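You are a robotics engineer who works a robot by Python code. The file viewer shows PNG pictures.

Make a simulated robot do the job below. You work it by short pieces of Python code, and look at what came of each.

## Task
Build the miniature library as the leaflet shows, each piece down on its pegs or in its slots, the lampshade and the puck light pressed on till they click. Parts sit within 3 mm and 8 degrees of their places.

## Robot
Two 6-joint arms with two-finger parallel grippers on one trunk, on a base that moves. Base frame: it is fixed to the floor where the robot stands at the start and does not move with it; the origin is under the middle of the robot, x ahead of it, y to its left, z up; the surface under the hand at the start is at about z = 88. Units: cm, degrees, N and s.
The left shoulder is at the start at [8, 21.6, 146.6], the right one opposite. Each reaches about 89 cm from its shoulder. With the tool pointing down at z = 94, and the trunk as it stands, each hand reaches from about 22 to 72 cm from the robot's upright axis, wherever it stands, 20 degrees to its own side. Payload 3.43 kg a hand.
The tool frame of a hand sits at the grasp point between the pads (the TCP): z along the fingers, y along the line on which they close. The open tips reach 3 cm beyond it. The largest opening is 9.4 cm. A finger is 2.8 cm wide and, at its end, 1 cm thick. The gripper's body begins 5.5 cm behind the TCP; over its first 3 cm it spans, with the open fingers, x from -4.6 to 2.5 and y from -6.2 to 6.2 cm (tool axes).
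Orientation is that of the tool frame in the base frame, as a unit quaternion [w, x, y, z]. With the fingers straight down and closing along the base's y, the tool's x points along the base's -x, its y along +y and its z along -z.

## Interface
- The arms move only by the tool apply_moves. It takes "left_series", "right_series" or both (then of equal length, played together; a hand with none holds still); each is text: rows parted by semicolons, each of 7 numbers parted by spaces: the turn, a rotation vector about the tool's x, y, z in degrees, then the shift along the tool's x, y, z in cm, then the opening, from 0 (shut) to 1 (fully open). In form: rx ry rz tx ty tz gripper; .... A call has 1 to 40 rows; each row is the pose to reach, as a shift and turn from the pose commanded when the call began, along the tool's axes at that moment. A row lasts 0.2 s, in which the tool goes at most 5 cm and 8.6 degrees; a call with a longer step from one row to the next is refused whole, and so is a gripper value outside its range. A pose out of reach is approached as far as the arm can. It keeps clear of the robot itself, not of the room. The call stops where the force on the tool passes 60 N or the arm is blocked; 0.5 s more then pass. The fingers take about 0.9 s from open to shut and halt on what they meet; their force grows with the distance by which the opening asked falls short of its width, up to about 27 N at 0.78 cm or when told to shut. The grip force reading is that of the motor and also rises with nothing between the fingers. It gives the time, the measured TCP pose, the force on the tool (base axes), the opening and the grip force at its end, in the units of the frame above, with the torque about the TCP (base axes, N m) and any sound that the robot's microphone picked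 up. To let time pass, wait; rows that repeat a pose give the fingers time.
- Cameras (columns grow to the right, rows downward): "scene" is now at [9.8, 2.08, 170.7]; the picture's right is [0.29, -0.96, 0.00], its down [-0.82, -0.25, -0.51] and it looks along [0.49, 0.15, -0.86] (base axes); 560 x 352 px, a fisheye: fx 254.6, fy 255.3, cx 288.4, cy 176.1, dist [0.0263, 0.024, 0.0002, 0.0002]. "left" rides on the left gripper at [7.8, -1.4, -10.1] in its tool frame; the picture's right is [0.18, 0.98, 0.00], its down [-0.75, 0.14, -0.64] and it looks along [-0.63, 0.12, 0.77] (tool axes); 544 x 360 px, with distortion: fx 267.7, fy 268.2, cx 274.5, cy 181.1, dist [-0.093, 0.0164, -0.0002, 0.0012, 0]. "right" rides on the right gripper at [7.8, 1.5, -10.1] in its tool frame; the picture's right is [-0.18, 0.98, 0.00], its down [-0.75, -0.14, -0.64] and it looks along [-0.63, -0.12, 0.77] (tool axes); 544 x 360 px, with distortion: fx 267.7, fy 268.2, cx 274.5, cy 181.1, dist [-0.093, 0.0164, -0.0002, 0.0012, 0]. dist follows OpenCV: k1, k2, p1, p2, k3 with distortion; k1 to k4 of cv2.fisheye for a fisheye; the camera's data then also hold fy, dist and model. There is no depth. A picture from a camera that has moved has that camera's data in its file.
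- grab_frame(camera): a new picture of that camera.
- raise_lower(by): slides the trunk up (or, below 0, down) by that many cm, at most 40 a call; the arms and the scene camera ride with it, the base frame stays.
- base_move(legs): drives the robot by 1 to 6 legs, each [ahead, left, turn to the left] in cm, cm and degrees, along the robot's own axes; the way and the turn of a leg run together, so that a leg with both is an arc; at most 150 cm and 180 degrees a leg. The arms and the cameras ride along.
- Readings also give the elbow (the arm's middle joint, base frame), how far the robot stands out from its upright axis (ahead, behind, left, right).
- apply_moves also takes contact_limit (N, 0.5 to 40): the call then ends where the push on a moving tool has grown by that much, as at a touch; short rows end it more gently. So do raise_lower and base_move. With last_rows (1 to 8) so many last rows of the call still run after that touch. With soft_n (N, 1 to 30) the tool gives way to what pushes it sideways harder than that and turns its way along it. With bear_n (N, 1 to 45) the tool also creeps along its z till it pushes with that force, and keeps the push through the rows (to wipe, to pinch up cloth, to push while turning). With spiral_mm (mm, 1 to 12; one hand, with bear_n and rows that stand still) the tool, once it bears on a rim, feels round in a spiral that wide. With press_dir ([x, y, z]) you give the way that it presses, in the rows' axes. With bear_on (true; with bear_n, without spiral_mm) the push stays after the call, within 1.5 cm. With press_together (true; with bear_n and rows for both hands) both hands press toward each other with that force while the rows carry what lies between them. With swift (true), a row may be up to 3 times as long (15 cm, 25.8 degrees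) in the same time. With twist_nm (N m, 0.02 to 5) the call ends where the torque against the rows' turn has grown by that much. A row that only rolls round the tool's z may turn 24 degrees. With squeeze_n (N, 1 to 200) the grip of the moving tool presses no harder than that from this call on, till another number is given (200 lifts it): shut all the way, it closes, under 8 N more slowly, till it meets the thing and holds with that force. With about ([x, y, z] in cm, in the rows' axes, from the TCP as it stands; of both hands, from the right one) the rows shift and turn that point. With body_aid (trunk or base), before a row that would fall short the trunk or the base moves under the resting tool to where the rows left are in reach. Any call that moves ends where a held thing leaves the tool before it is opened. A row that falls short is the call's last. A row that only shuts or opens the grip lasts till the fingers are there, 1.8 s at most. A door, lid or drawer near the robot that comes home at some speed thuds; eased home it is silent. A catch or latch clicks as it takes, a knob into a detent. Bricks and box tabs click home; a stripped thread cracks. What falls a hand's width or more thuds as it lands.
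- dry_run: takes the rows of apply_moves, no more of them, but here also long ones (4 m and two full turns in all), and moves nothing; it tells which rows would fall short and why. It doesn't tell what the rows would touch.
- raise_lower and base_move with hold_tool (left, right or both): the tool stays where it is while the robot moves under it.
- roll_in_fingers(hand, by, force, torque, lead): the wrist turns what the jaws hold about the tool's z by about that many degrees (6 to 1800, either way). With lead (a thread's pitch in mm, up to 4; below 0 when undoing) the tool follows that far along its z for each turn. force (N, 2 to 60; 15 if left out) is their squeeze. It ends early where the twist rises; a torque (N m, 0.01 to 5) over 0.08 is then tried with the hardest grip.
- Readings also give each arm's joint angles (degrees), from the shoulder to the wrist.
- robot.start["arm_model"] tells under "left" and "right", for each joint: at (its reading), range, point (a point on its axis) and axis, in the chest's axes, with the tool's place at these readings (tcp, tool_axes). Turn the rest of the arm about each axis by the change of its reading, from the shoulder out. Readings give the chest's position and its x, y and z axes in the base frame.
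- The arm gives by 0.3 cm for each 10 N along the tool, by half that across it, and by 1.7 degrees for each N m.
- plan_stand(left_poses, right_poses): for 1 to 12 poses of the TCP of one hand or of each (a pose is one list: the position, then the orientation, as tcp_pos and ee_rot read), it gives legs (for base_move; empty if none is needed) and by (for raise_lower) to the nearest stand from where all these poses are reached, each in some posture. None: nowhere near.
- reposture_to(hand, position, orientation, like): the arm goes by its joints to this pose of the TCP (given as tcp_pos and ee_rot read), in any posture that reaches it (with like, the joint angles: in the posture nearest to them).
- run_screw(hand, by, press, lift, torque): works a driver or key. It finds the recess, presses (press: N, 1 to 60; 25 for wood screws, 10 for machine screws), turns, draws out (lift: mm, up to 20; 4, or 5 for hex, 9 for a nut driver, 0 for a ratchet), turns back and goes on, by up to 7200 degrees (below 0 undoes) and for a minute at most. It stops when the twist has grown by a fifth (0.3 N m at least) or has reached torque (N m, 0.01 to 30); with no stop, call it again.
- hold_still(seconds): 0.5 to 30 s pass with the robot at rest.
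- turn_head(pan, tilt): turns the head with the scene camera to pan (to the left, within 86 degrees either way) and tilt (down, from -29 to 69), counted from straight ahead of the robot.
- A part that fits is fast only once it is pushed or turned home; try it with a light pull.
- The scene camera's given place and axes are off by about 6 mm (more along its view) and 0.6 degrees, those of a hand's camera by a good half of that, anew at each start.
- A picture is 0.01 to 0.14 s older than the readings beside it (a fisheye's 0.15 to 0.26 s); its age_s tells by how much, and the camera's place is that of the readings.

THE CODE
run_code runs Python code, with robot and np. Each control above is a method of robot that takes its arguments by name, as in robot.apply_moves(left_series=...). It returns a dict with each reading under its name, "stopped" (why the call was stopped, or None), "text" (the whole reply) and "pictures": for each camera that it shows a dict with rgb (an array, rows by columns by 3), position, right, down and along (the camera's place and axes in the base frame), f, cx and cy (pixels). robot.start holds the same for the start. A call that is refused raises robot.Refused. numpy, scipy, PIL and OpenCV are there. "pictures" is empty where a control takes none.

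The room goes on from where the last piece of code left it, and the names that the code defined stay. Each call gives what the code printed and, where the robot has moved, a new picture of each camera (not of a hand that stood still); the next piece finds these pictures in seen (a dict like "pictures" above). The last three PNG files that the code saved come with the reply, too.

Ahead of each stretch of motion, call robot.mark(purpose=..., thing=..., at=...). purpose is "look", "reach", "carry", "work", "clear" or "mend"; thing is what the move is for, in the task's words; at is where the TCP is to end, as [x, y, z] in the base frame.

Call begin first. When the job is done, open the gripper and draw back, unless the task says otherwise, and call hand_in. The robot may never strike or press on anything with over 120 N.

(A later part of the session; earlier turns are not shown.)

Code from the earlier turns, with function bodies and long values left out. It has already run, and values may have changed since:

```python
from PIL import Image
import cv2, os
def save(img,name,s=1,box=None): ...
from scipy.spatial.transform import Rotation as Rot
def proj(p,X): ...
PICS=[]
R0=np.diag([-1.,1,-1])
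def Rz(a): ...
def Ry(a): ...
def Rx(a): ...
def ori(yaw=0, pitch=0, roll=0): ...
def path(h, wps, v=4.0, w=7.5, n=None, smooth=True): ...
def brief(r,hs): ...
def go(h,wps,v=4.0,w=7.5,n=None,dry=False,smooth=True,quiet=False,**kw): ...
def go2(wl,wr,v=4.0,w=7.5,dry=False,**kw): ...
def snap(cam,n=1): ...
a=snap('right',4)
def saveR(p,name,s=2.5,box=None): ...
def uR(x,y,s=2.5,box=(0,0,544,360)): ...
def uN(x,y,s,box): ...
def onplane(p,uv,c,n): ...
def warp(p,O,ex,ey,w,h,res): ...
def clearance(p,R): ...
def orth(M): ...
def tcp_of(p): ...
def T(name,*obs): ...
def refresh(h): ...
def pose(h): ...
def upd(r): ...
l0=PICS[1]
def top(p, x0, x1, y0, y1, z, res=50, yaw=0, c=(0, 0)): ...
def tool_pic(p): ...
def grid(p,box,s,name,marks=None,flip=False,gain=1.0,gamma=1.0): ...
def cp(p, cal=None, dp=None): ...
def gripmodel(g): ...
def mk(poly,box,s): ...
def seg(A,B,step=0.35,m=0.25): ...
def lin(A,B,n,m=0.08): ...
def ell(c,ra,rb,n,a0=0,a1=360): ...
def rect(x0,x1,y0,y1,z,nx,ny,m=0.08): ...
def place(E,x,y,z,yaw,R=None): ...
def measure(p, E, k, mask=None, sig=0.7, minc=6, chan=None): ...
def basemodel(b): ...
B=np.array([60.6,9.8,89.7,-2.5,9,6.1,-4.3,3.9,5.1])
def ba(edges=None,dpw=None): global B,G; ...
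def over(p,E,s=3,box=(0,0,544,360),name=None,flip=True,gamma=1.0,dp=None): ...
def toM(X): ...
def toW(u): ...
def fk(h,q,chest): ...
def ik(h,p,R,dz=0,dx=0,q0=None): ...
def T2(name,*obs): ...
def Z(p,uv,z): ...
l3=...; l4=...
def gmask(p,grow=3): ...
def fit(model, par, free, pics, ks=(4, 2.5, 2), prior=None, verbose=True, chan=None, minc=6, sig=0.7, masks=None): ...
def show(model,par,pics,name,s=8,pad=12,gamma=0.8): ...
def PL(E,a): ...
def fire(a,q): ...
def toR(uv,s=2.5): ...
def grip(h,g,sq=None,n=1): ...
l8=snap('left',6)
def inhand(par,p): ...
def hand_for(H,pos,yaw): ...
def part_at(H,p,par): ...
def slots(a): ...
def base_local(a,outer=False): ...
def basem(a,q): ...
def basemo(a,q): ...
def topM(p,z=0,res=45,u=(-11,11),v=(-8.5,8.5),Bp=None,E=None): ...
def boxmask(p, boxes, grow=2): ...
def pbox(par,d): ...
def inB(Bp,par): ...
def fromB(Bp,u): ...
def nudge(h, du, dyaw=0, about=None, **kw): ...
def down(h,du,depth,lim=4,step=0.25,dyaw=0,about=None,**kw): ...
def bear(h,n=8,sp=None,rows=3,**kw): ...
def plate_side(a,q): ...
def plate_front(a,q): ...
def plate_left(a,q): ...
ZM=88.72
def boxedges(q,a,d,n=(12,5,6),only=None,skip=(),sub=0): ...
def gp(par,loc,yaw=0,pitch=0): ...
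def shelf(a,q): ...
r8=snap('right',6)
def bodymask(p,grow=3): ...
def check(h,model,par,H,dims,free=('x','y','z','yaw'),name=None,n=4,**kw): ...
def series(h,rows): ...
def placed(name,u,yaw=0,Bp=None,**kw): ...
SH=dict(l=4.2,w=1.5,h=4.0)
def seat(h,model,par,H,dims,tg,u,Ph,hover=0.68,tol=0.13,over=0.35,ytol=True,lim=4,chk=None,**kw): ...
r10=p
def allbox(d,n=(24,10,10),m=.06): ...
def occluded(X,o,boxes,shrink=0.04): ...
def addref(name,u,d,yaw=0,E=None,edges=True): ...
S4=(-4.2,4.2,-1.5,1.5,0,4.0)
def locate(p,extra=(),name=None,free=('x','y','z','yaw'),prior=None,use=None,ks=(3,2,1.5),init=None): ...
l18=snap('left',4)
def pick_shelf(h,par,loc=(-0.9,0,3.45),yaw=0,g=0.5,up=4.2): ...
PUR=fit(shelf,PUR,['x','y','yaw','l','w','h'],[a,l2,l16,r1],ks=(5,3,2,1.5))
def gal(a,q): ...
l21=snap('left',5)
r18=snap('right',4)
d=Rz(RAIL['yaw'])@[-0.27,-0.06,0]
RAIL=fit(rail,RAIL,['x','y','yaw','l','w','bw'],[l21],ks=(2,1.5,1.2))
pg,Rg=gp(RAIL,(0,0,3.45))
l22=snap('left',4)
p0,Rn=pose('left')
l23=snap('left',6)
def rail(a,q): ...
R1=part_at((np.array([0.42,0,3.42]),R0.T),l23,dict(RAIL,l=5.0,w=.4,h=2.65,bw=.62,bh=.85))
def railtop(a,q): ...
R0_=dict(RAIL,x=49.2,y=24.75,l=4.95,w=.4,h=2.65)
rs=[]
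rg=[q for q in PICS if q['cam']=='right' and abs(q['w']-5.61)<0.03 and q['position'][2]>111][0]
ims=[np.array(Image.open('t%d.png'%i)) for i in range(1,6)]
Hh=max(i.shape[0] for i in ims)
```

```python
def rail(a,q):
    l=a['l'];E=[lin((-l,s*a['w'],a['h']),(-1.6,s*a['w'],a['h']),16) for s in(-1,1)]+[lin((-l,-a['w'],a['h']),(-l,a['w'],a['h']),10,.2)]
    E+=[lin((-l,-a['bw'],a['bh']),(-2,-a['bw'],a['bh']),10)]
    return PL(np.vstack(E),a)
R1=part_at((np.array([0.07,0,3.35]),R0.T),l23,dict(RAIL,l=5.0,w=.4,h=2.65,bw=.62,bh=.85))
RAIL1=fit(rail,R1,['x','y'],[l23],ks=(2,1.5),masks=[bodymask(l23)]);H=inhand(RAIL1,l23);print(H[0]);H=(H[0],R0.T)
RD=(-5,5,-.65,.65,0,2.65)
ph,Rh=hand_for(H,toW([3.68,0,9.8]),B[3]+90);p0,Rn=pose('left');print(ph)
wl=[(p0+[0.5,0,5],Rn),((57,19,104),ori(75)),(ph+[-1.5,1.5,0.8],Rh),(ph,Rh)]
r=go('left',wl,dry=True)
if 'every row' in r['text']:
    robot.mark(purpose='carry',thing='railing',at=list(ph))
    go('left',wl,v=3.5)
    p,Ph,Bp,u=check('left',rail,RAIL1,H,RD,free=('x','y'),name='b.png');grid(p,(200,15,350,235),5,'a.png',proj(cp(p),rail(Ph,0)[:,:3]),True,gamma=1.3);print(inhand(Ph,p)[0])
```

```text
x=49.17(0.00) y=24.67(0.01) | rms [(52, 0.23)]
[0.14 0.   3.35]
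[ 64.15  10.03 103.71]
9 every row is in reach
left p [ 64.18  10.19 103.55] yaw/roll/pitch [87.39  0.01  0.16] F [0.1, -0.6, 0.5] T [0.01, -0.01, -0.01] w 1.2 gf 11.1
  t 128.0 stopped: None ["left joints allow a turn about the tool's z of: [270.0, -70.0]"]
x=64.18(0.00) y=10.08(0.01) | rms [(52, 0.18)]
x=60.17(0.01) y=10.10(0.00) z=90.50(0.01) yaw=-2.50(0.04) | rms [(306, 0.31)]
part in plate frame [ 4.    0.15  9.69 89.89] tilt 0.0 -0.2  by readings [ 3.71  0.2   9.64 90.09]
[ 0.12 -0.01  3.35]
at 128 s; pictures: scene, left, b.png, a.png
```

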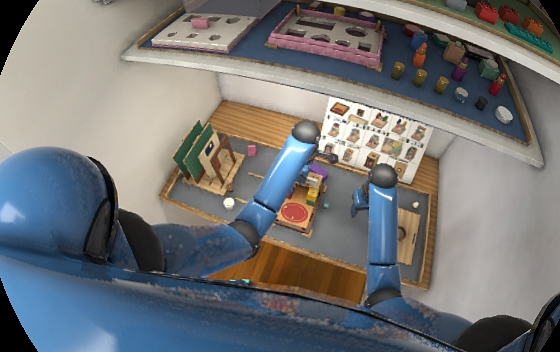

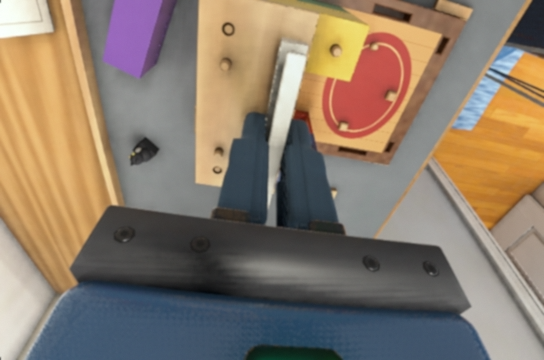

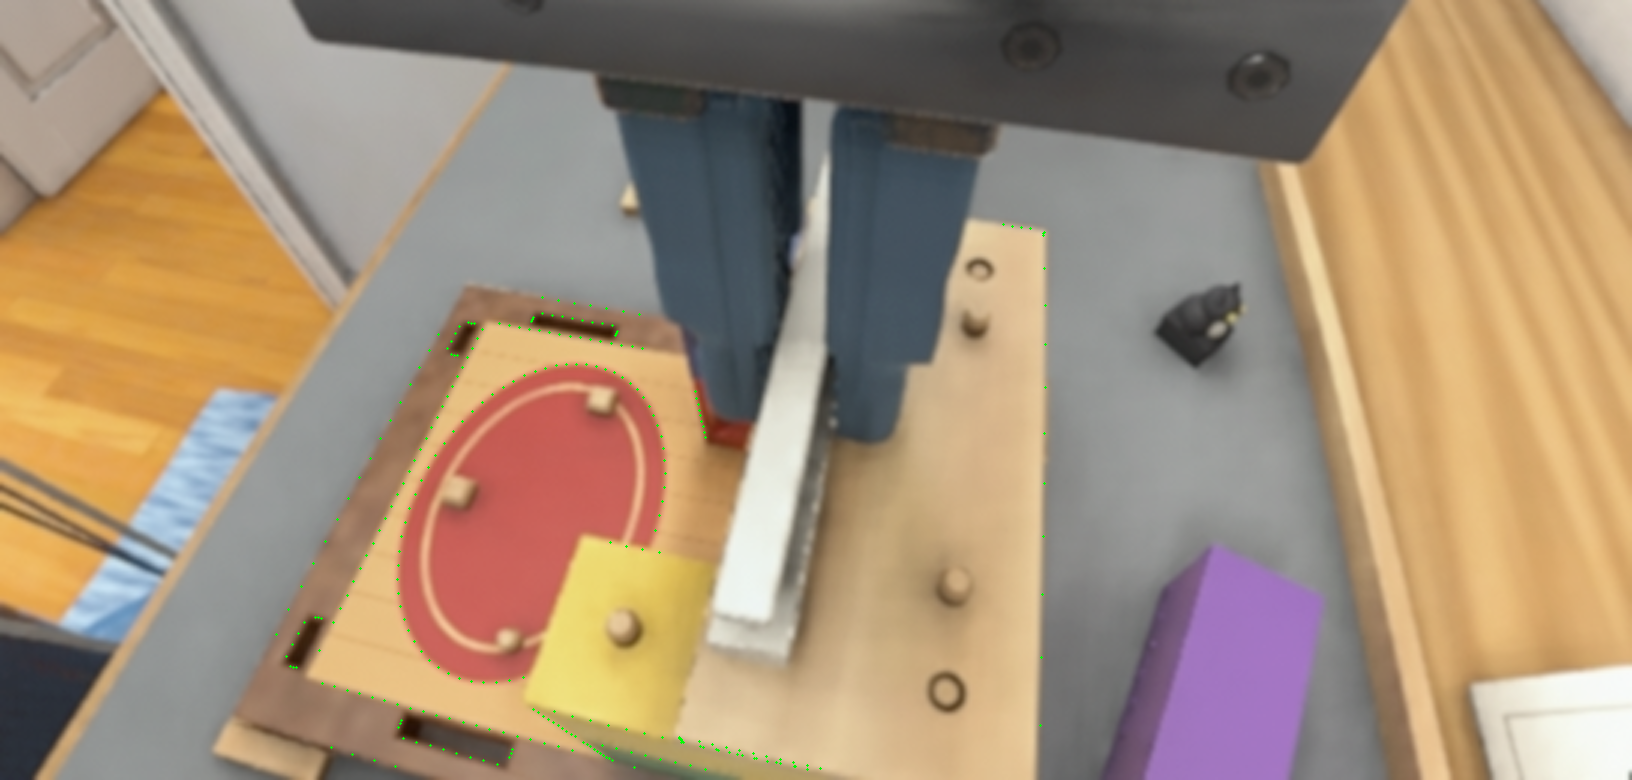

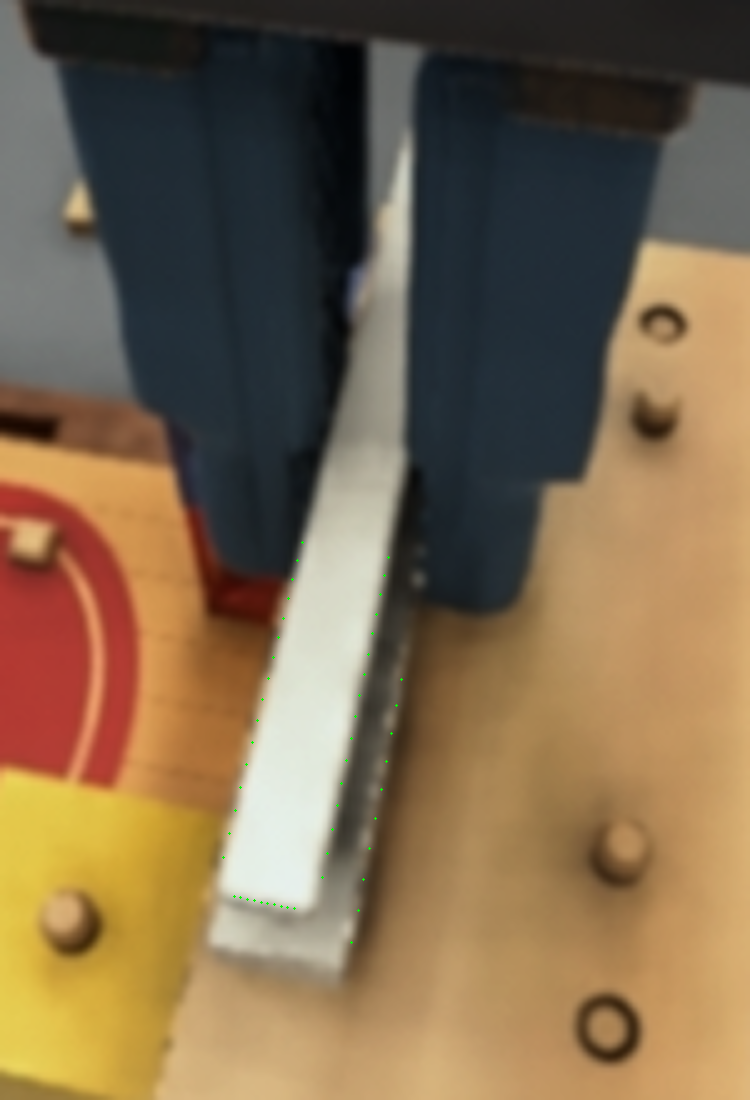

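```python
Eg=np.vstack([rect(-4.22,1.49,-5.98,5.98,0.6,14,28)]+[ell((0,s*4.485,0.6),.33,.33,12) for s in(-1,1)])
addref('gal',[7.22,0,8.0],(-4.22,1.49,-5.98,5.98,0,0.6),E=Eg)
Bq=locate(p,[pbox(Ph,RD)],use=('gal','yel'),init=Bp,ks=(1.5,1.2),name='b.png');print(inB(Bq,Ph))
for x,y in [(946,692),(979,269)]: print('hole',(Z(p,uN(1632-x,780-y,3,(0,0)),Bp['z']+8.6)-[Bp['x'],Bp['y'],Bp['z']])@Rz(Bp['yaw']))
u=(u+inB(Bq,Ph))/2
p,Ph,Bp,u=seat('left',rail,RAIL1,H,RD,[3.68,0,8.6,90],u,Ph,hover=0.65,lim=4.5,over=0.25,free=('x','y'))
```

```text
x=60.13(0.01) y=10.12(0.01) z=90.57(0.02) yaw=-2.92(0.07) | rms [(99, 0.24)]
[ 4.04  0.17  9.62 90.32]
hole [ 7.15 -4.52  8.6 ]
hole [7.18 4.49 8.6 ]
left p [ 63.95   9.99 103.12] yaw/roll/pitch [87.39  0.01  0.15] F [0.4, -0.2, -0.2] T [0.0, 0.0, 0.02] w 1.2 gf 10.7
  t 128.5 stopped: None ["left joints allow a turn about the tool's z of: [270.0, -70.0]"]
x=63.96(0.00) y=9.88(0.01) | rms [(52, 0.14)]
x=60.27(0.00) y=10.12(0.00) z=90.41(0.01) yaw=-2.55(0.04) | rms [(324, 0.33)]
part in plate frame [ 3.69 -0.08  9.35 89.94] tilt 0.0 -0.2  by readings [ 3.5  -0.02  9.21 90.09]
left p [ 63.77  10.18 102.58] yaw/roll/pitch [87.39 -0.12  0.08] F [0.1, 0.3, 1.4] T [-0.01, -0.04, 0.0] w 1.2 gf 11.2
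  t 130.2 stopped: stopped in row 5 (left hand): the force on the tool changed by as much as was asked; the commanded pose now lies on the row's line, as far along as the tool got ["left joints allow a turn about the tool's z of: [270.0, -70.0]", "stopped in row 5 (left hand): the force on the tool changed by as much as was asked; the commanded pose now lies on the row's line, as far along as the tool got"]
x=63.77(0.00) y=10.07(0.01) | rms [(52, 0.15)]
x=60.13(0.00) y=10.27(0.00) z=90.41(0.01) yaw=-2.48(0.04) | rms [(312, 0.37)]
part in plate frame [ 3.65 -0.04  8.82 89.88] tilt -0.1 -0.1  by readings [ 3.31  0.17  8.68 90.1 ]
at 130 s; pictures: scene, left, b.png, a.png
```

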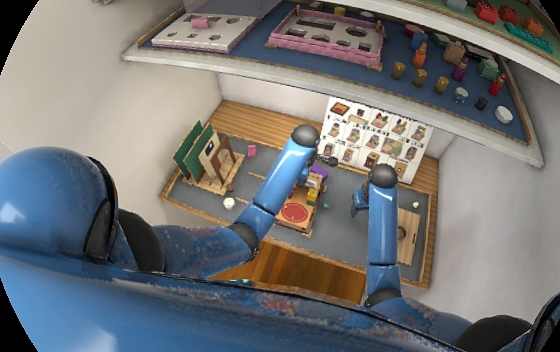

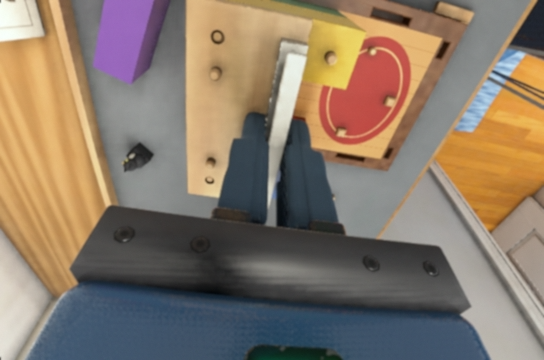

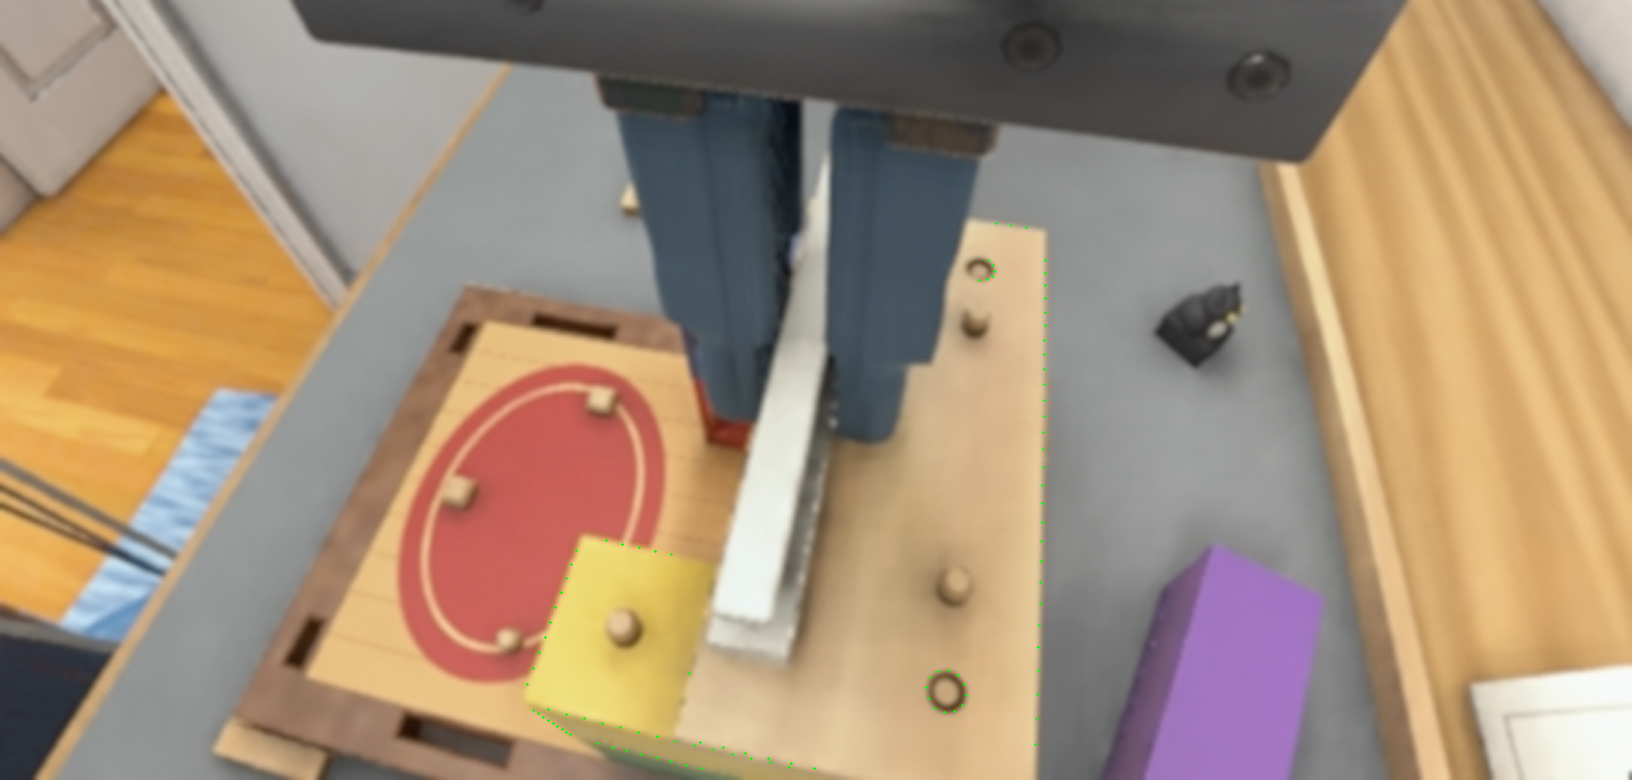

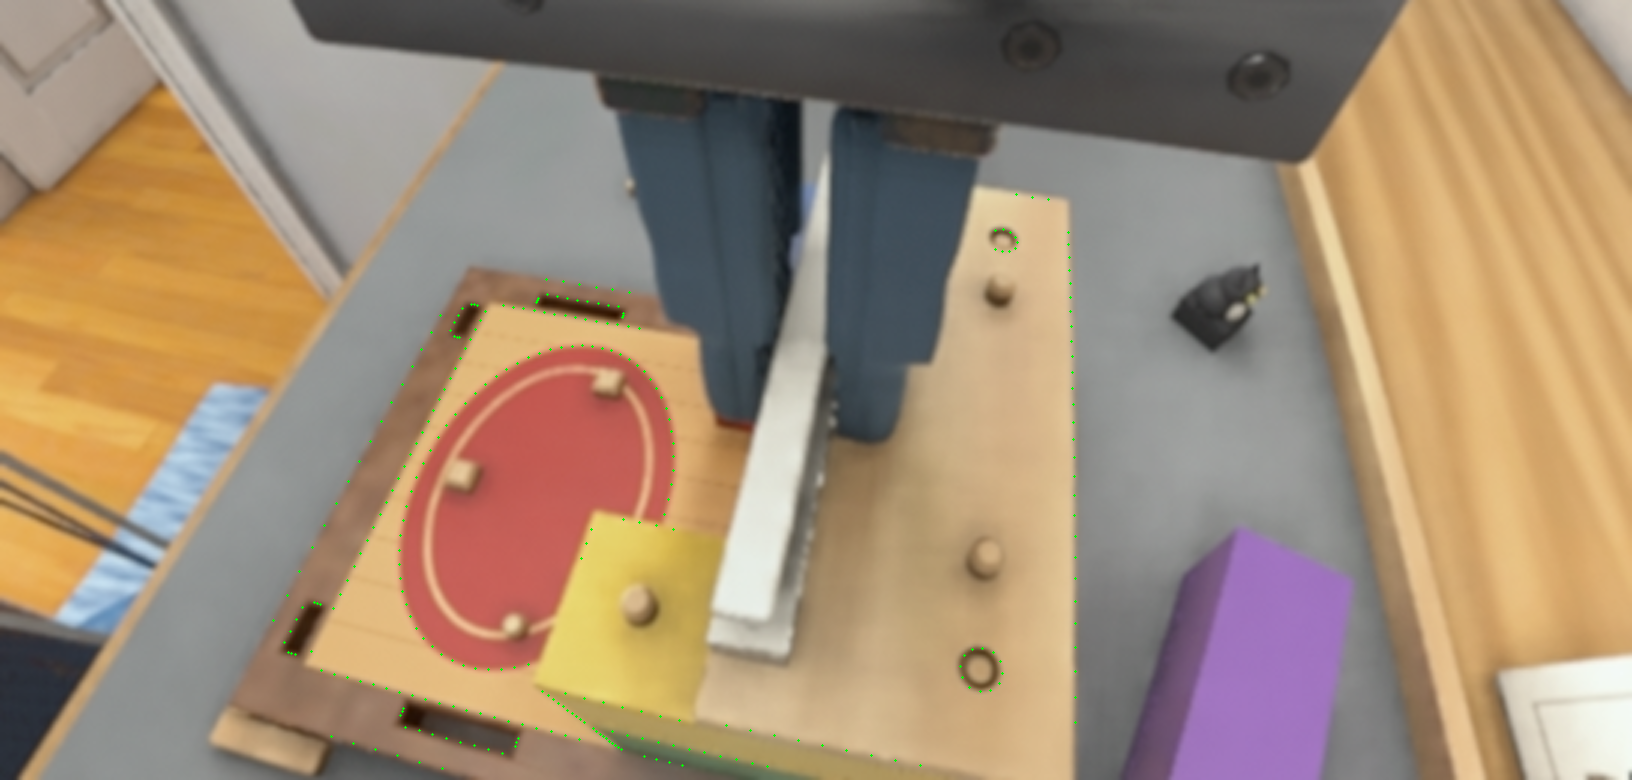

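```python
robot.mark(purpose='work',thing='railing',at=list(pose('left')[0]-[0,0,.1]))
down('left',[0.02,0.02],0.55,lim=5,step=0.2)
p,Ph,Bp,u=check('left',rail,RAIL1,H,RD,free=('x','y'))
Bq=locate(p,[pbox(Ph,RD)],use=('gal','yel'),init=Bp,ks=(1.5,1.2));print(inB(Bq,Ph))
PURp=dict(PUR,**SH)
pg,Rg=gp(PURp,(0,0,5.7));print(pg)
for dz in (0,-3,-5): print(dz,ik('left',pg,Rg,dz)[1],ik('left',toW([7.22,0,8.6+5.7+1.2]),ori(-92.7),dz)[1],ik('left',np.array([72,9,106.5]),ori(0),dz)[1])
```

```text
left p [ 63.78  10.11 102.6 ] yaw/roll/pitch [87.4  -0.3   0.14] F [1.4, -1.4, 2.3] T [-0.06, -0.04, -0.02] w 1.2 gf 11.6
  t 131.5 stopped: stopped in row 3 (left hand): the force on the tool changed by as much as was asked; the commanded pose now lies on the row's line, as far along as the tool got ["left joints allow a turn about the tool's z of: [270.0, -70.0]", "stopped in row 3 (left hand): the force on the tool changed by as much as was asked; the commanded pose now lies on the row's line, as far along as the tool got"]
x=63.80(0.00) y=10.01(0.01) | rms [(50, 0.17)]
x=60.17(0.01) y=10.16(0.00) z=90.41(0.01) yaw=-2.29(0.05) | rms [(304, 0.4)]
part in plate frame [ 3.64  0.    8.83 89.69] tilt -0.3 -0.1  by readings [ 3.34  0.11  8.69 90.1 ]
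x=60.11(0.01) y=10.18(0.01) z=90.54(0.01) yaw=-2.55(0.07) | rms [(101, 0.31)]
[ 3.7  -0.01  8.71 89.94]
[75.    6.55 94.42]
0 3.3231775856129394e-14 1.8355280917876386e-13 2.328170184869263e-11
-3 5.1098747320587546e-14 4.715321358356025e-14 6.272873509903954e-13
-5 6.795192588443249e-11 1.1127729856446875 9.541049617973984e-12
at 132 s; pictures: scene
```

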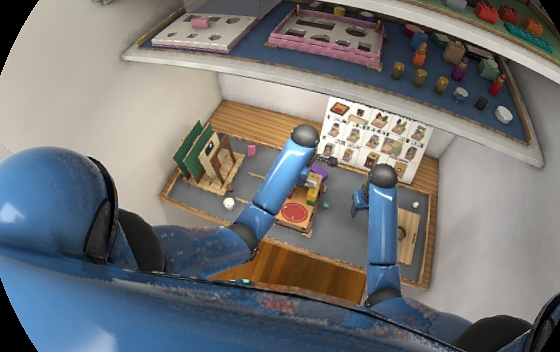

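```python
addref('rail',[3.68,0,8.6],(-.65,.65,-5,5,0,2.65),edges=False)
robot.mark(purpose='clear',thing='railing',at=list(pose('left')[0]+[0,0,3.3]))
grip('left',0.25)
p0,Rn=pose('left')
go('left',[(p0+[0,0,3.4],Rn,0.26)],v=2.5)
l24=snap('left',4)
Bp=locate(l24,use=('gal','yel'));Rr=fit(railtop,placed('rp',[3.68,0,8.6],90,Bp,l=5.0,w=.4,h=2.65),['x','y','z','yaw','ry'] if 0 else ['x','y','z','yaw'],[l24],ks=(2,1.5),masks=[gmask(l24,1)]);print(inB(Bp,Rr))
robot.mark(purpose='reach',thing='purple bookcase',at=list(pg))
go('left',[((72,8,105.5),ori(75),0.45),(pg+[0,0,7],Rg,0.5),(pg+[0,0,4],Rg,0.5)])
l25=snap('left',4);PUR=fit(shelf,dict(PURp,tag='pur2'),['x','y','yaw'],[l25],ks=(6,4,2,1.5));show(shelf,PUR,[l25],'b.png',6,pad=20);saveR(l24,'a.png')
```

```text
left p [ 63.79  10.28 102.53] yaw/roll/pitch [87.39 -0.27  0.17] F [-0.1, -0.4, -0.2] T [-0.01, -0.02, -0.02] w 2.35 gf 0.0
  t 132.3 stopped: None ["left joints allow a turn about the tool's z of: [270.0, -70.0]"]
left p [ 63.73  10.31 106.03] yaw/roll/pitch [87.35 -0.29  0.11] F [-0.1, -0.4, -0.7] T [0.0, 0.01, 0.01] w 2.35 gf 0.0
  t 133.2 stopped: None ["left joints allow a turn about the tool's z of: [270.0, -70.0]"]
x=60.19(0.01) y=10.17(0.01) z=90.60(0.02) yaw=-2.86(0.09) | rms [(72, 0.2)]
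x=63.85(0.01) y=10.00(0.01) z=99.16(0.03) yaw=87.29(0.12) | rms [(56, 0.14)]
[ 3.66  0.    8.56 90.14]
left p [75.08  6.31 98.47] yaw/roll/pitch [67.72  0.14  0.02] F [-0.1, 0.8, 0.2] T [0.0, 0.02, 0.0] w 4.7 gf 0.0
  t 134.8 stopped: None ["left joints allow a turn about the tool's z of: [250.0, -90.0]"]
x=74.80(0.00) y=6.60(0.01) yaw=67.66(0.11) | rms [(118, 0.18)]
at 135 s; pictures: scene, left, b.png, a.png
```

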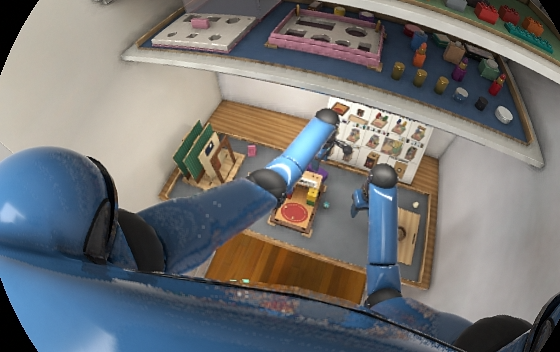

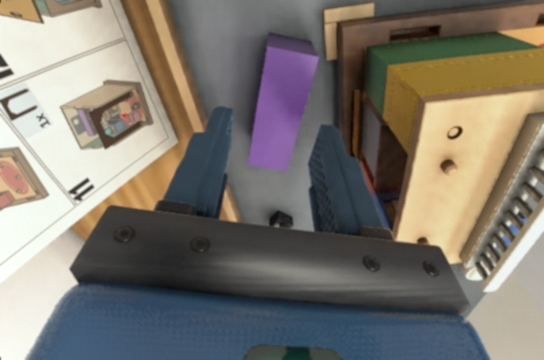

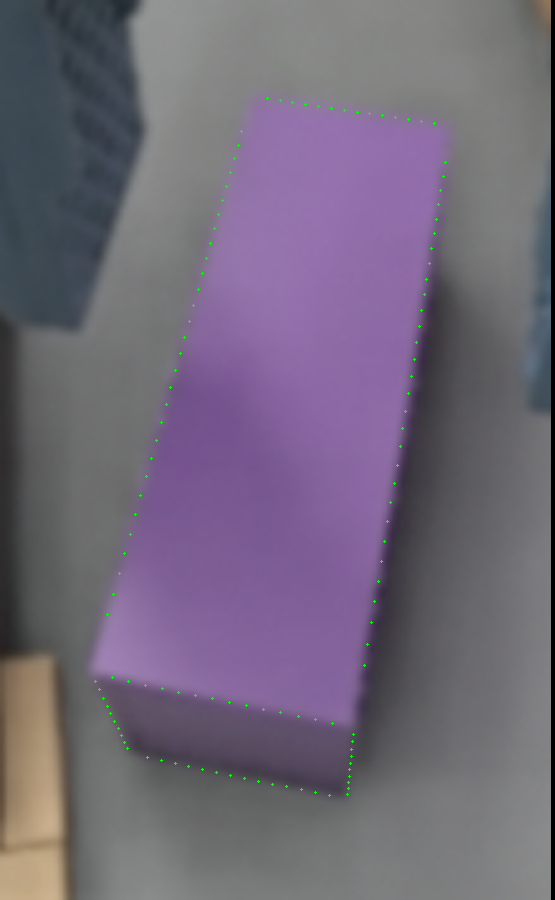

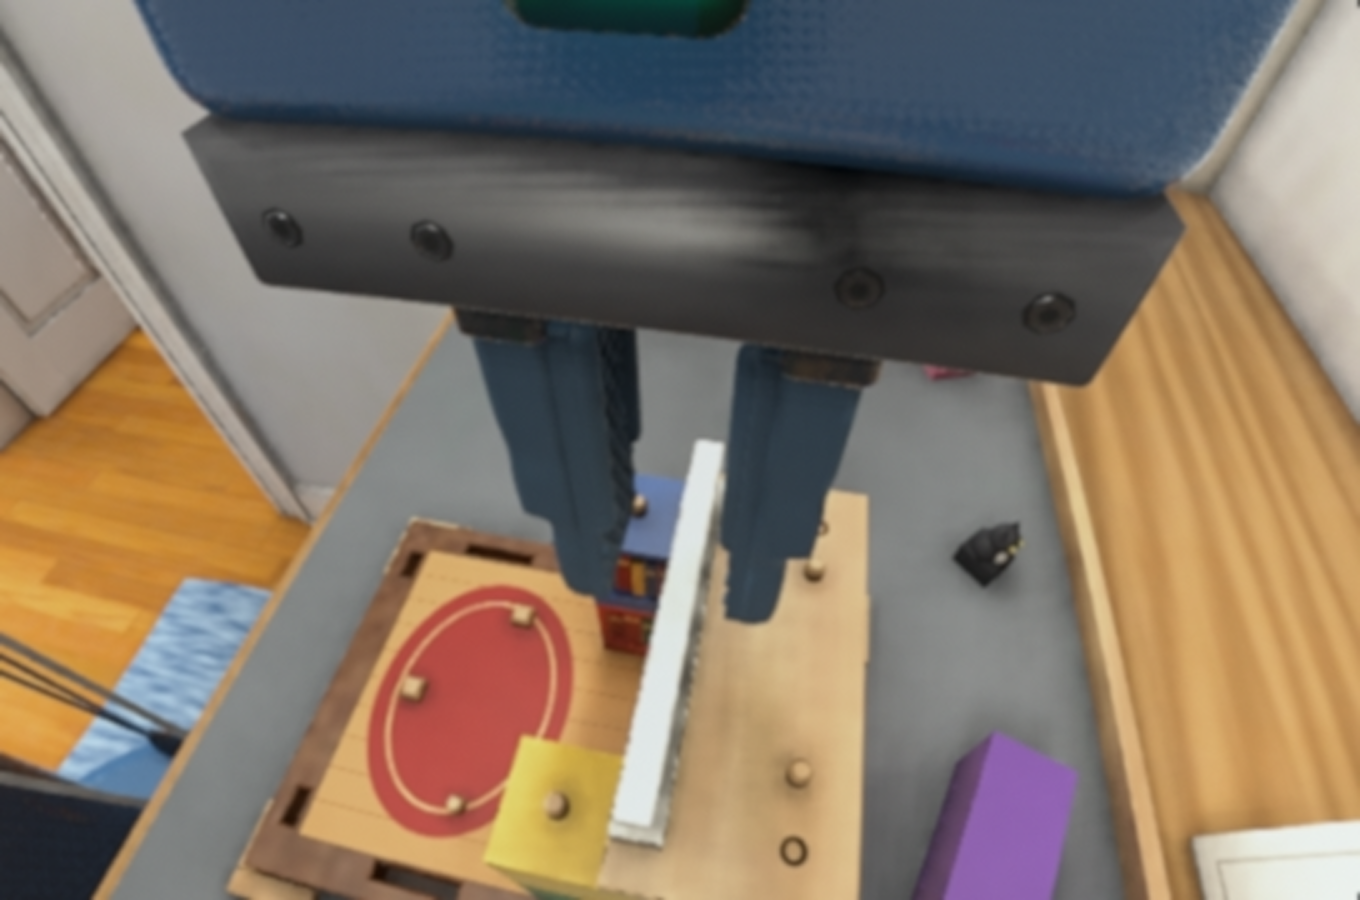

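```python
pg,Rg=gp(PUR,(0,0,5.75))
r=go('left',[(pg+[0,0,2.6],Rg,0.47),(pg,Rg,0.45)],v=1.5,contact_limit=4)
if not r['stopped']:
    grip('left',0,14);p=snap('left',5)
    PUR1=fit(shelf,part_at((np.array([0,0,5.75]),R0.T),p,PUR),['x','y','z','yaw'],[p],ks=(5,3,2,1.5),masks=[bodymask(p)])
    H=inhand(PUR1,p);print('in hand',H[0],Rot.from_matrix(R0.T@H[1]).as_euler('ZYX',degrees=True));show(shelf,PUR1,[p],'a.png',5,pad=30)
    H=(H[0],R0.T);ph,Rh=hand_for(H,toW([7.22,0,9.8]),B[3]-90);p0,Rn=pose('left');print(ph)
    wl=[(p0+[0.3,0,5],Rn),((74.8,7,104.5),ori(-10)),((73.5,8.3,106.8),ori(-75)),(ph+[0.5,0,0.7],Rh),(ph,Rh)]
    r=go('left',wl,w=8,dry=True)
```

```text
left p [74.83  6.56 94.61] yaw/roll/pitch [67.8   0.1  -0.08] F [0.5, -1.1, -0.2] T [0.01, 0.04, 0.0] w 4.31 gf 0.3
  t 137.0 stopped: None ["left joints allow a turn about the tool's z of: [250.0, -90.0]"]
left p [74.82  6.6  94.61] yaw/roll/pitch [67.78  0.17 -0.1 ] F [-0.4, -0.3, 0.1] T [0.02, 0.04, -0.01] w 2.92 gf 12.5
  t 138.4 stopped: None ["left joints allow a turn about the tool's z of: [250.0, -90.0]"]
x=74.76(0.01) y=6.57(0.01) z=88.85(0.02) yaw=68.08(0.18) | rms [(91, 0.18)]
in hand [0.04 0.02 5.76] [ 0.3  0.  -0. ]
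[ 67.65   9.68 106.11]
23 every row is in reach
at 138 s; pictures: scene, left, a.png
```

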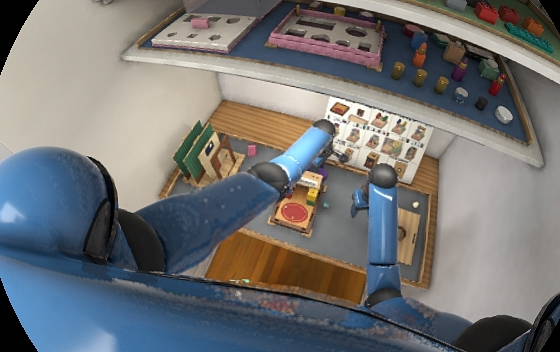

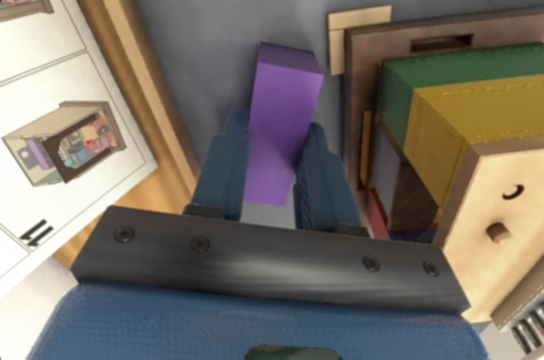

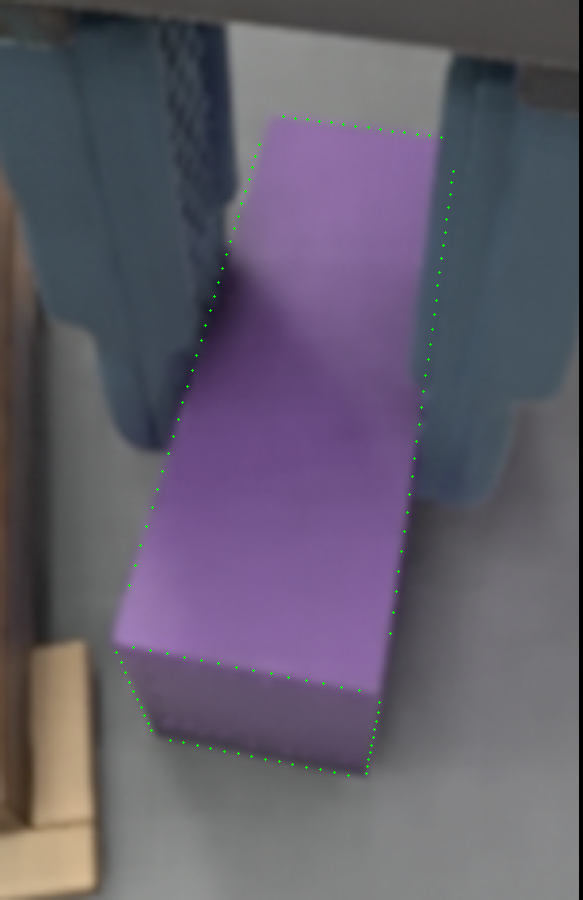

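```python
robot.mark(purpose='carry',thing='purple bookcase',at=list(ph))
go('left',wl,w=8)
p,Ph,Bp,u=check('left',shelf,PUR1,H,S4,name='b.png');print(inhand(Ph,p)[0])
Bq=locate(p,[pbox(Ph,S4)],use=('gal','blu'),init=Bp,ks=(1.5,1.2));print(inB(Bq,Ph))
save(snap('scene',4),'a.png',8,(255,150,355,235))
```

```text
left p [ 67.53   9.75 105.76] yaw/roll/pitch [-92.73  -0.11   0.28] F [-0.3, -0.5, -0.7] T [-0.02, 0.01, -0.01] w 2.91 gf 13.0
  t 143.5 stopped: None ["left joints allow a turn about the tool's z of: [90.0, -250.0]"]
x=67.52(0.01) y=9.75(0.01) z=100.01(0.02) yaw=-92.88(0.11) | rms [(98, 0.22)]
x=60.26(0.01) y=9.88(0.01) z=90.43(0.02) yaw=-2.70(0.06) | rms [(246, 0.41)]
part in plate frame [  7.26   0.22   9.57 -90.18] tilt -0.1 -0.3  by readings [  7.06   0.03   9.45 -90.18]
[ 0.04 -0.    5.75]
x=60.28(0.01) y=9.88(0.02) z=90.56(0.03) yaw=-2.60(0.16) | rms [(54, 0.22)]
[  7.24   0.21   9.44 -90.27]
at 143 s; pictures: scene, left, b.png, a.png
```

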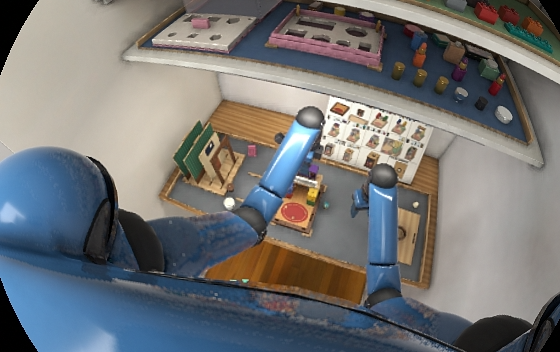

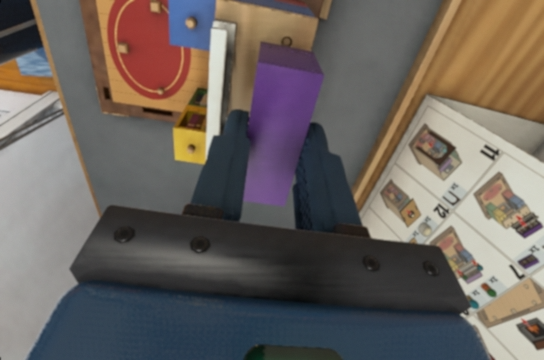

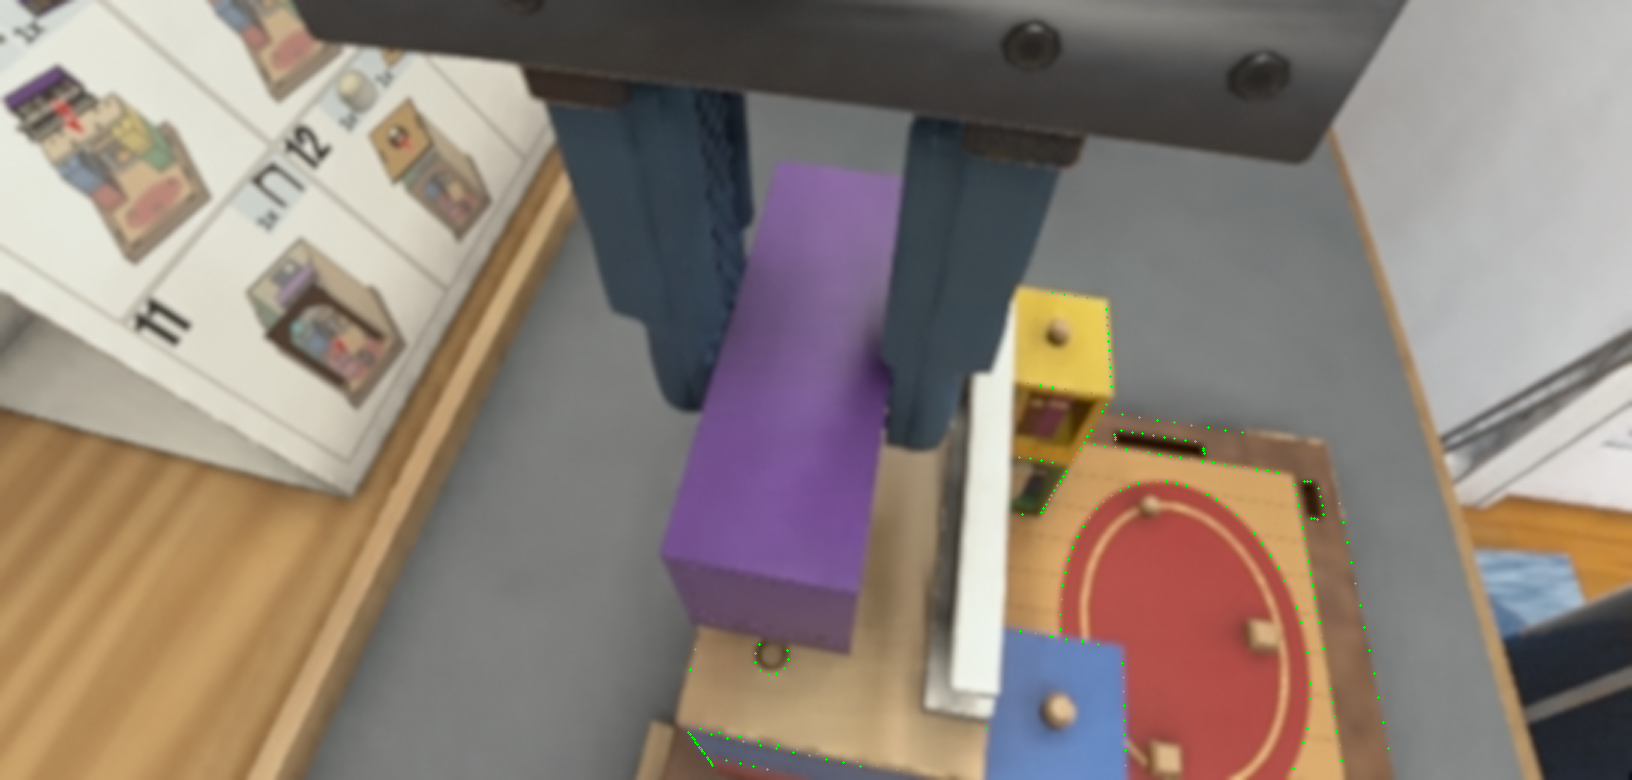

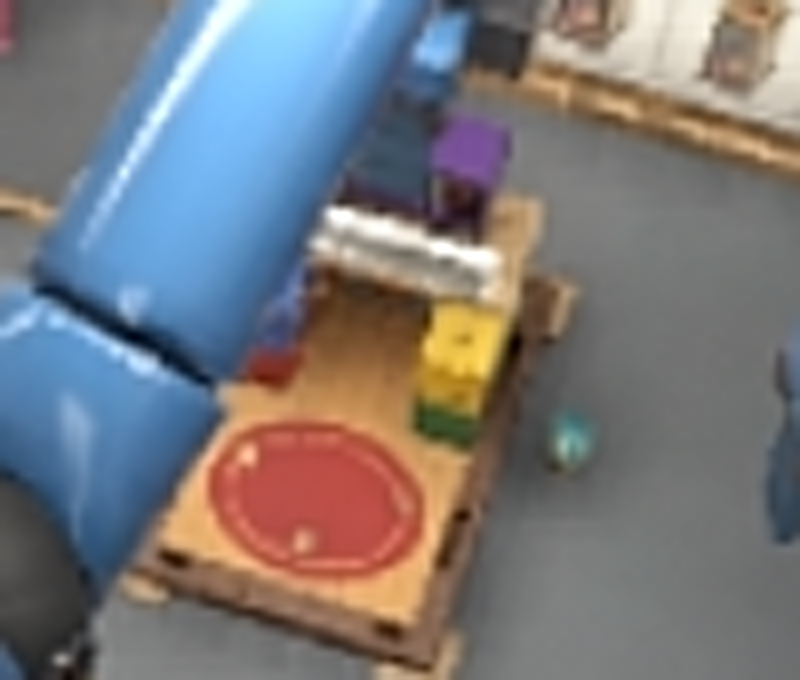

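```python
u=(u+inB(Bq,Ph))/2
p,Ph,Bp,u=seat('left',shelf,PUR1,H,S4,[7.21,0,8.6,-90],u,Ph,hover=0.62,lim=5,over=0.25)
Bq=locate(p,[pbox(Ph,S4)],use=('gal','blu'),init=Bp,ks=(1.5,1.2));print(inB(Bq,Ph))
```

```text
left p [ 67.47   9.57 105.54] yaw/roll/pitch [-92.62  -0.12   0.33] F [-0.3, -0.1, -1.2] T [-0.01, -0.02, 0.03] w 2.91 gf 12.5
  t 143.9 stopped: None ["left joints allow a turn about the tool's z of: [90.0, -250.0]"]
x=67.45(0.01) y=9.58(0.01) z=99.78(0.02) yaw=-92.77(0.11) | rms [(98, 0.21)]
x=60.17(0.01) y=9.78(0.01) z=90.39(0.02) yaw=-2.66(0.06) | rms [(235, 0.37)]
part in plate frame [  7.28   0.14   9.39 -90.11] tilt -0.1 -0.3  by readings [  7.01  -0.15   9.23 -90.06]
NOT LOWERED
x=60.17(0.01) y=9.78(0.02) z=90.51(0.03) yaw=-2.67(0.16) | rms [(53, 0.38)]
[  7.28   0.13   9.28 -90.09]
at 144 s; pictures: scene
```

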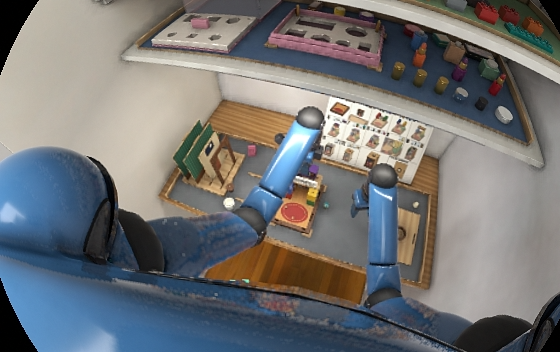

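```python
down('left',[-0.05,-0.13],0.72+0.25,lim=5)
p,Ph,Bp,u=check('left',shelf,PUR1,H,S4,name='a.png')
Bq=locate(p,[pbox(Ph,S4)],use=('gal','blu'),init=Bp,ks=(1.5,1.2));print(inB(Bq,Ph))
```

```text
left p [ 67.56   9.4  104.91] yaw/roll/pitch [-92.58   0.02   0.06] F [-1.0, 1.7, 1.3] T [0.01, 0.03, -0.04] w 2.91 gf 12.4
  t 145.6 stopped: stopped in row 5 (left hand): the force on the tool changed by as much as was asked; the commanded pose now lies on the row's line, as far along as the tool got ["left joints allow a turn about the tool's z of: [90.0, -250.0]", "stopped in row 5 (left hand): the force on the tool changed by as much as was asked; the commanded pose now lies on the row's line, as far along as the tool got"]
x=67.56(0.01) y=9.43(0.01) z=99.16(0.02) yaw=-92.69(0.11) | rms [(98, 0.19)]
x=60.35(0.01) y=9.90(0.02) z=90.52(0.02) yaw=-2.77(0.07) | rms [(197, 0.25)]
part in plate frame [  7.23  -0.12   8.64 -89.93] tilt 0.0 -0.1  by readings [  7.12  -0.29   8.61 -89.99]
x=60.33(0.01) y=9.86(0.02) z=90.54(0.03) yaw=-3.05(0.15) | rms [(39, 0.15)]
[  7.25  -0.04   8.62 -89.65]
at 146 s; pictures: scene, left, a.png
```

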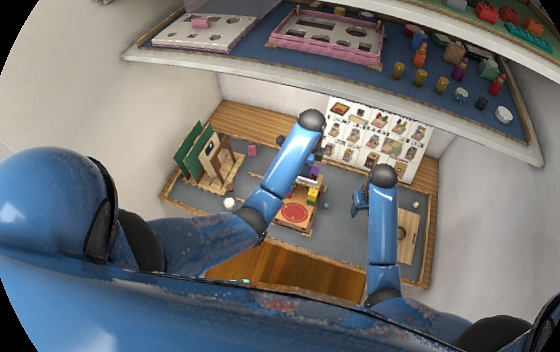

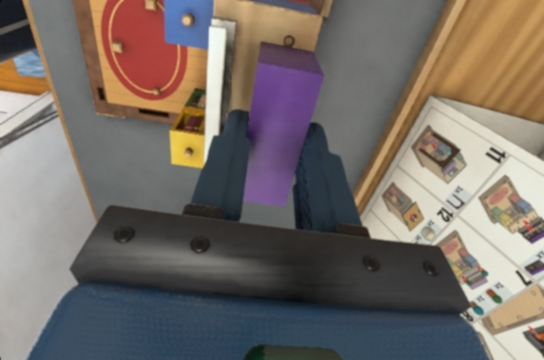

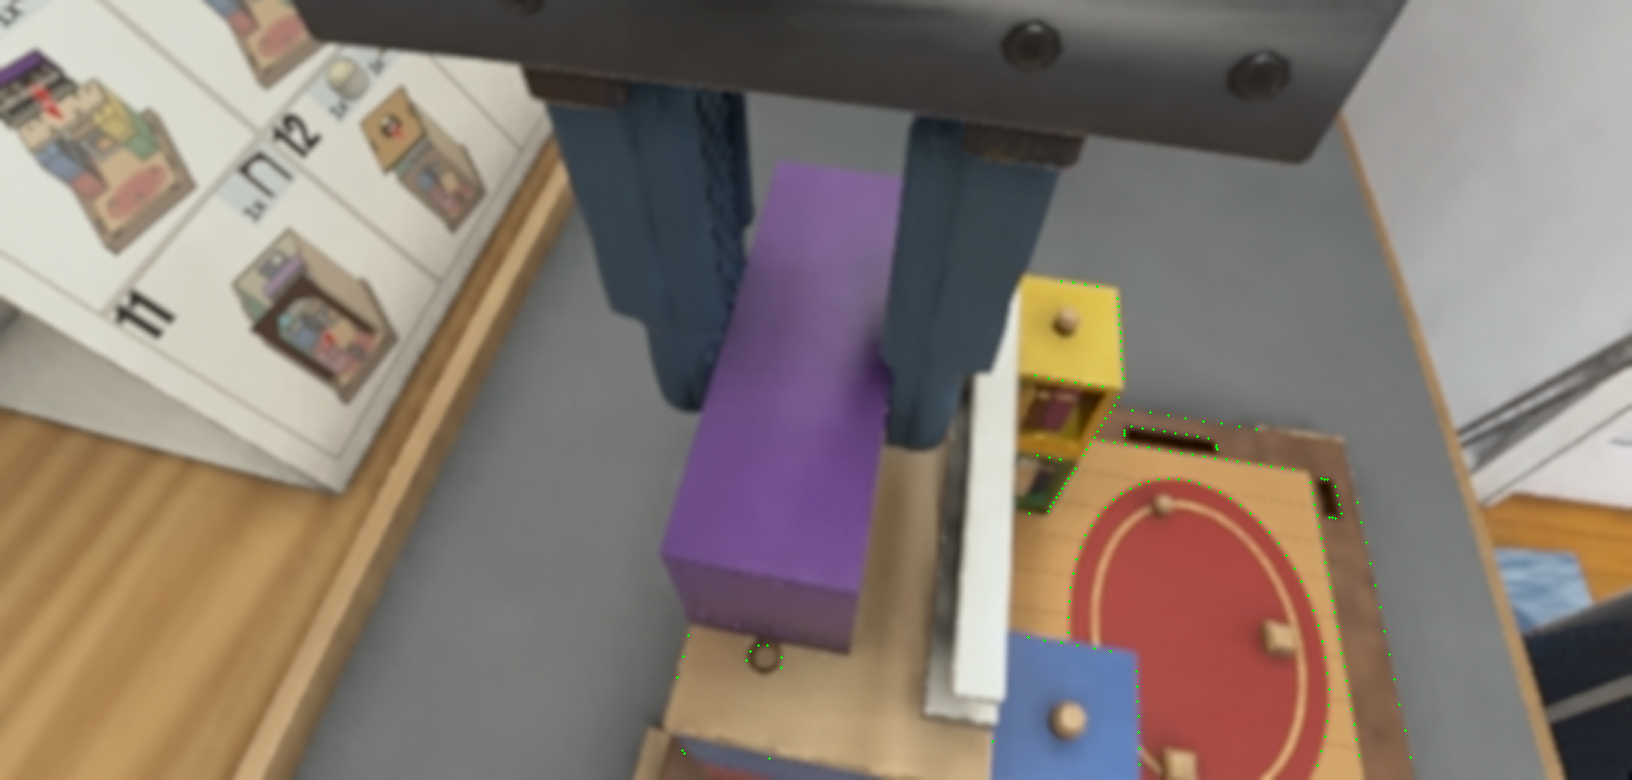

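```python
addref('pur',[7.22,0,8.6],S4,yaw=-90)
def sph(c,r,q,n=36,a0=0,a1=360):
    c=np.array(c,float);d=c-q['position'];D=np.linalg.norm(d);d/=D;e1=np.cross(d,[0,0,1.]);e1/=np.linalg.norm(e1);e2=np.cross(e1,d)
    cc=c-d*r*r/D;rr=r*np.sqrt(1-r*r/D/D);t=np.radians(np.linspace(a0,a1,n,endpoint=(a1-a0)<360))[:,None]
    return np.c_[cc+rr*(np.cos(t)*e1+np.sin(t)*e2),-np.sin(t)*e1+np.cos(t)*e2]
def az(c,q): d=q['position']-np.array(c,float);return np.degrees(np.arctan2(d[1],d[0]))
def arc(c,r,q,n=16,half=75,back=False):
    a0=az(c,q)+(180 if back else 0);return ell(c,r,r,n,a0-half,a0+half)
def cylsides(c,r0,z0,r1,z1,q,n=5):
    a0=np.radians(az(c,q));D=np.hypot(*(q['position']-np.array(c))[:2]);E=[]
    for s in(-1,1):
        t=a0+s*np.arccos(np.clip((r0+r1)/2/D,0,.9));e=np.array([np.cos(t),np.sin(t),0]);E.append(lin(np.array(c)+e*r0+[0,0,z0],np.array(c)+e*r1+[0,0,z1],n,.15))
    return np.vstack(E)
def globe(a,q):
    R=Ry(a.get('ry',0))@Rx(a.get('rx',0));R=Rz(a['yaw'])@R
    c=np.array([a['x'],a['y'],a['z']]);return np.vstack([sph(c+R@[0,0,a['h']],a['r'],q,40),arc(c,a['br'],q,14,a.get('half',70))])
g0=T2('globe',(r8,uR(1443,626,3)),(r18,uR(382,530)),(a,uR(368,843)),(r10,uN(1632-1121,780-362,3,(0,0))))
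GL=dict(x=g0[0],y=g0[1],z=ZM,yaw=0,h=g0[2]-ZM,r=1.1,br=.8)
GL=fit(globe,GL,['x','y','h','r','br'],[r8,r18,a,r10],ks=(3,2,1.5));show(globe,GL,[r8,r18,a,r10],'a.png',8)
g1=T2('plant',(l3,uR(817,581)),(l4,uR(1015,539,3)),(l8,uN(150,203,1,(0,0))))
PT_=dict(x=g1[0],y=g1[1],z=ZM,yaw=0,h=g1[2]-ZM,r=1.1,br=.8)
PLT=fit(globe,PT_,['x','y','h','r','br'],[l3,l4],ks=(3,2,1.5));show(globe,PLT,[l3,l4],'b.png',14)
```

```text
globe [62.19 -0.17 90.79] [0.6, 0.5, 0.4, 0.8]
x=62.19(0.01) y=-0.13(0.01) h=2.03(0.01) r=1.03(0.01) br=0.80(0.01) | rms [(54, 0.59), (42, 0.96), (44, 0.61), (49, 0.87)]
plant [80.16 53.75 90.89] [0.5, 1.0, 2.1]
x=80.14(0.02) y=53.40(0.07) h=2.42(0.06) r=1.04(0.01) br=0.91(0.05) | rms [(46, 0.24), (35, 0.23)]
at 146 s; pictures: a.png, b.png
```

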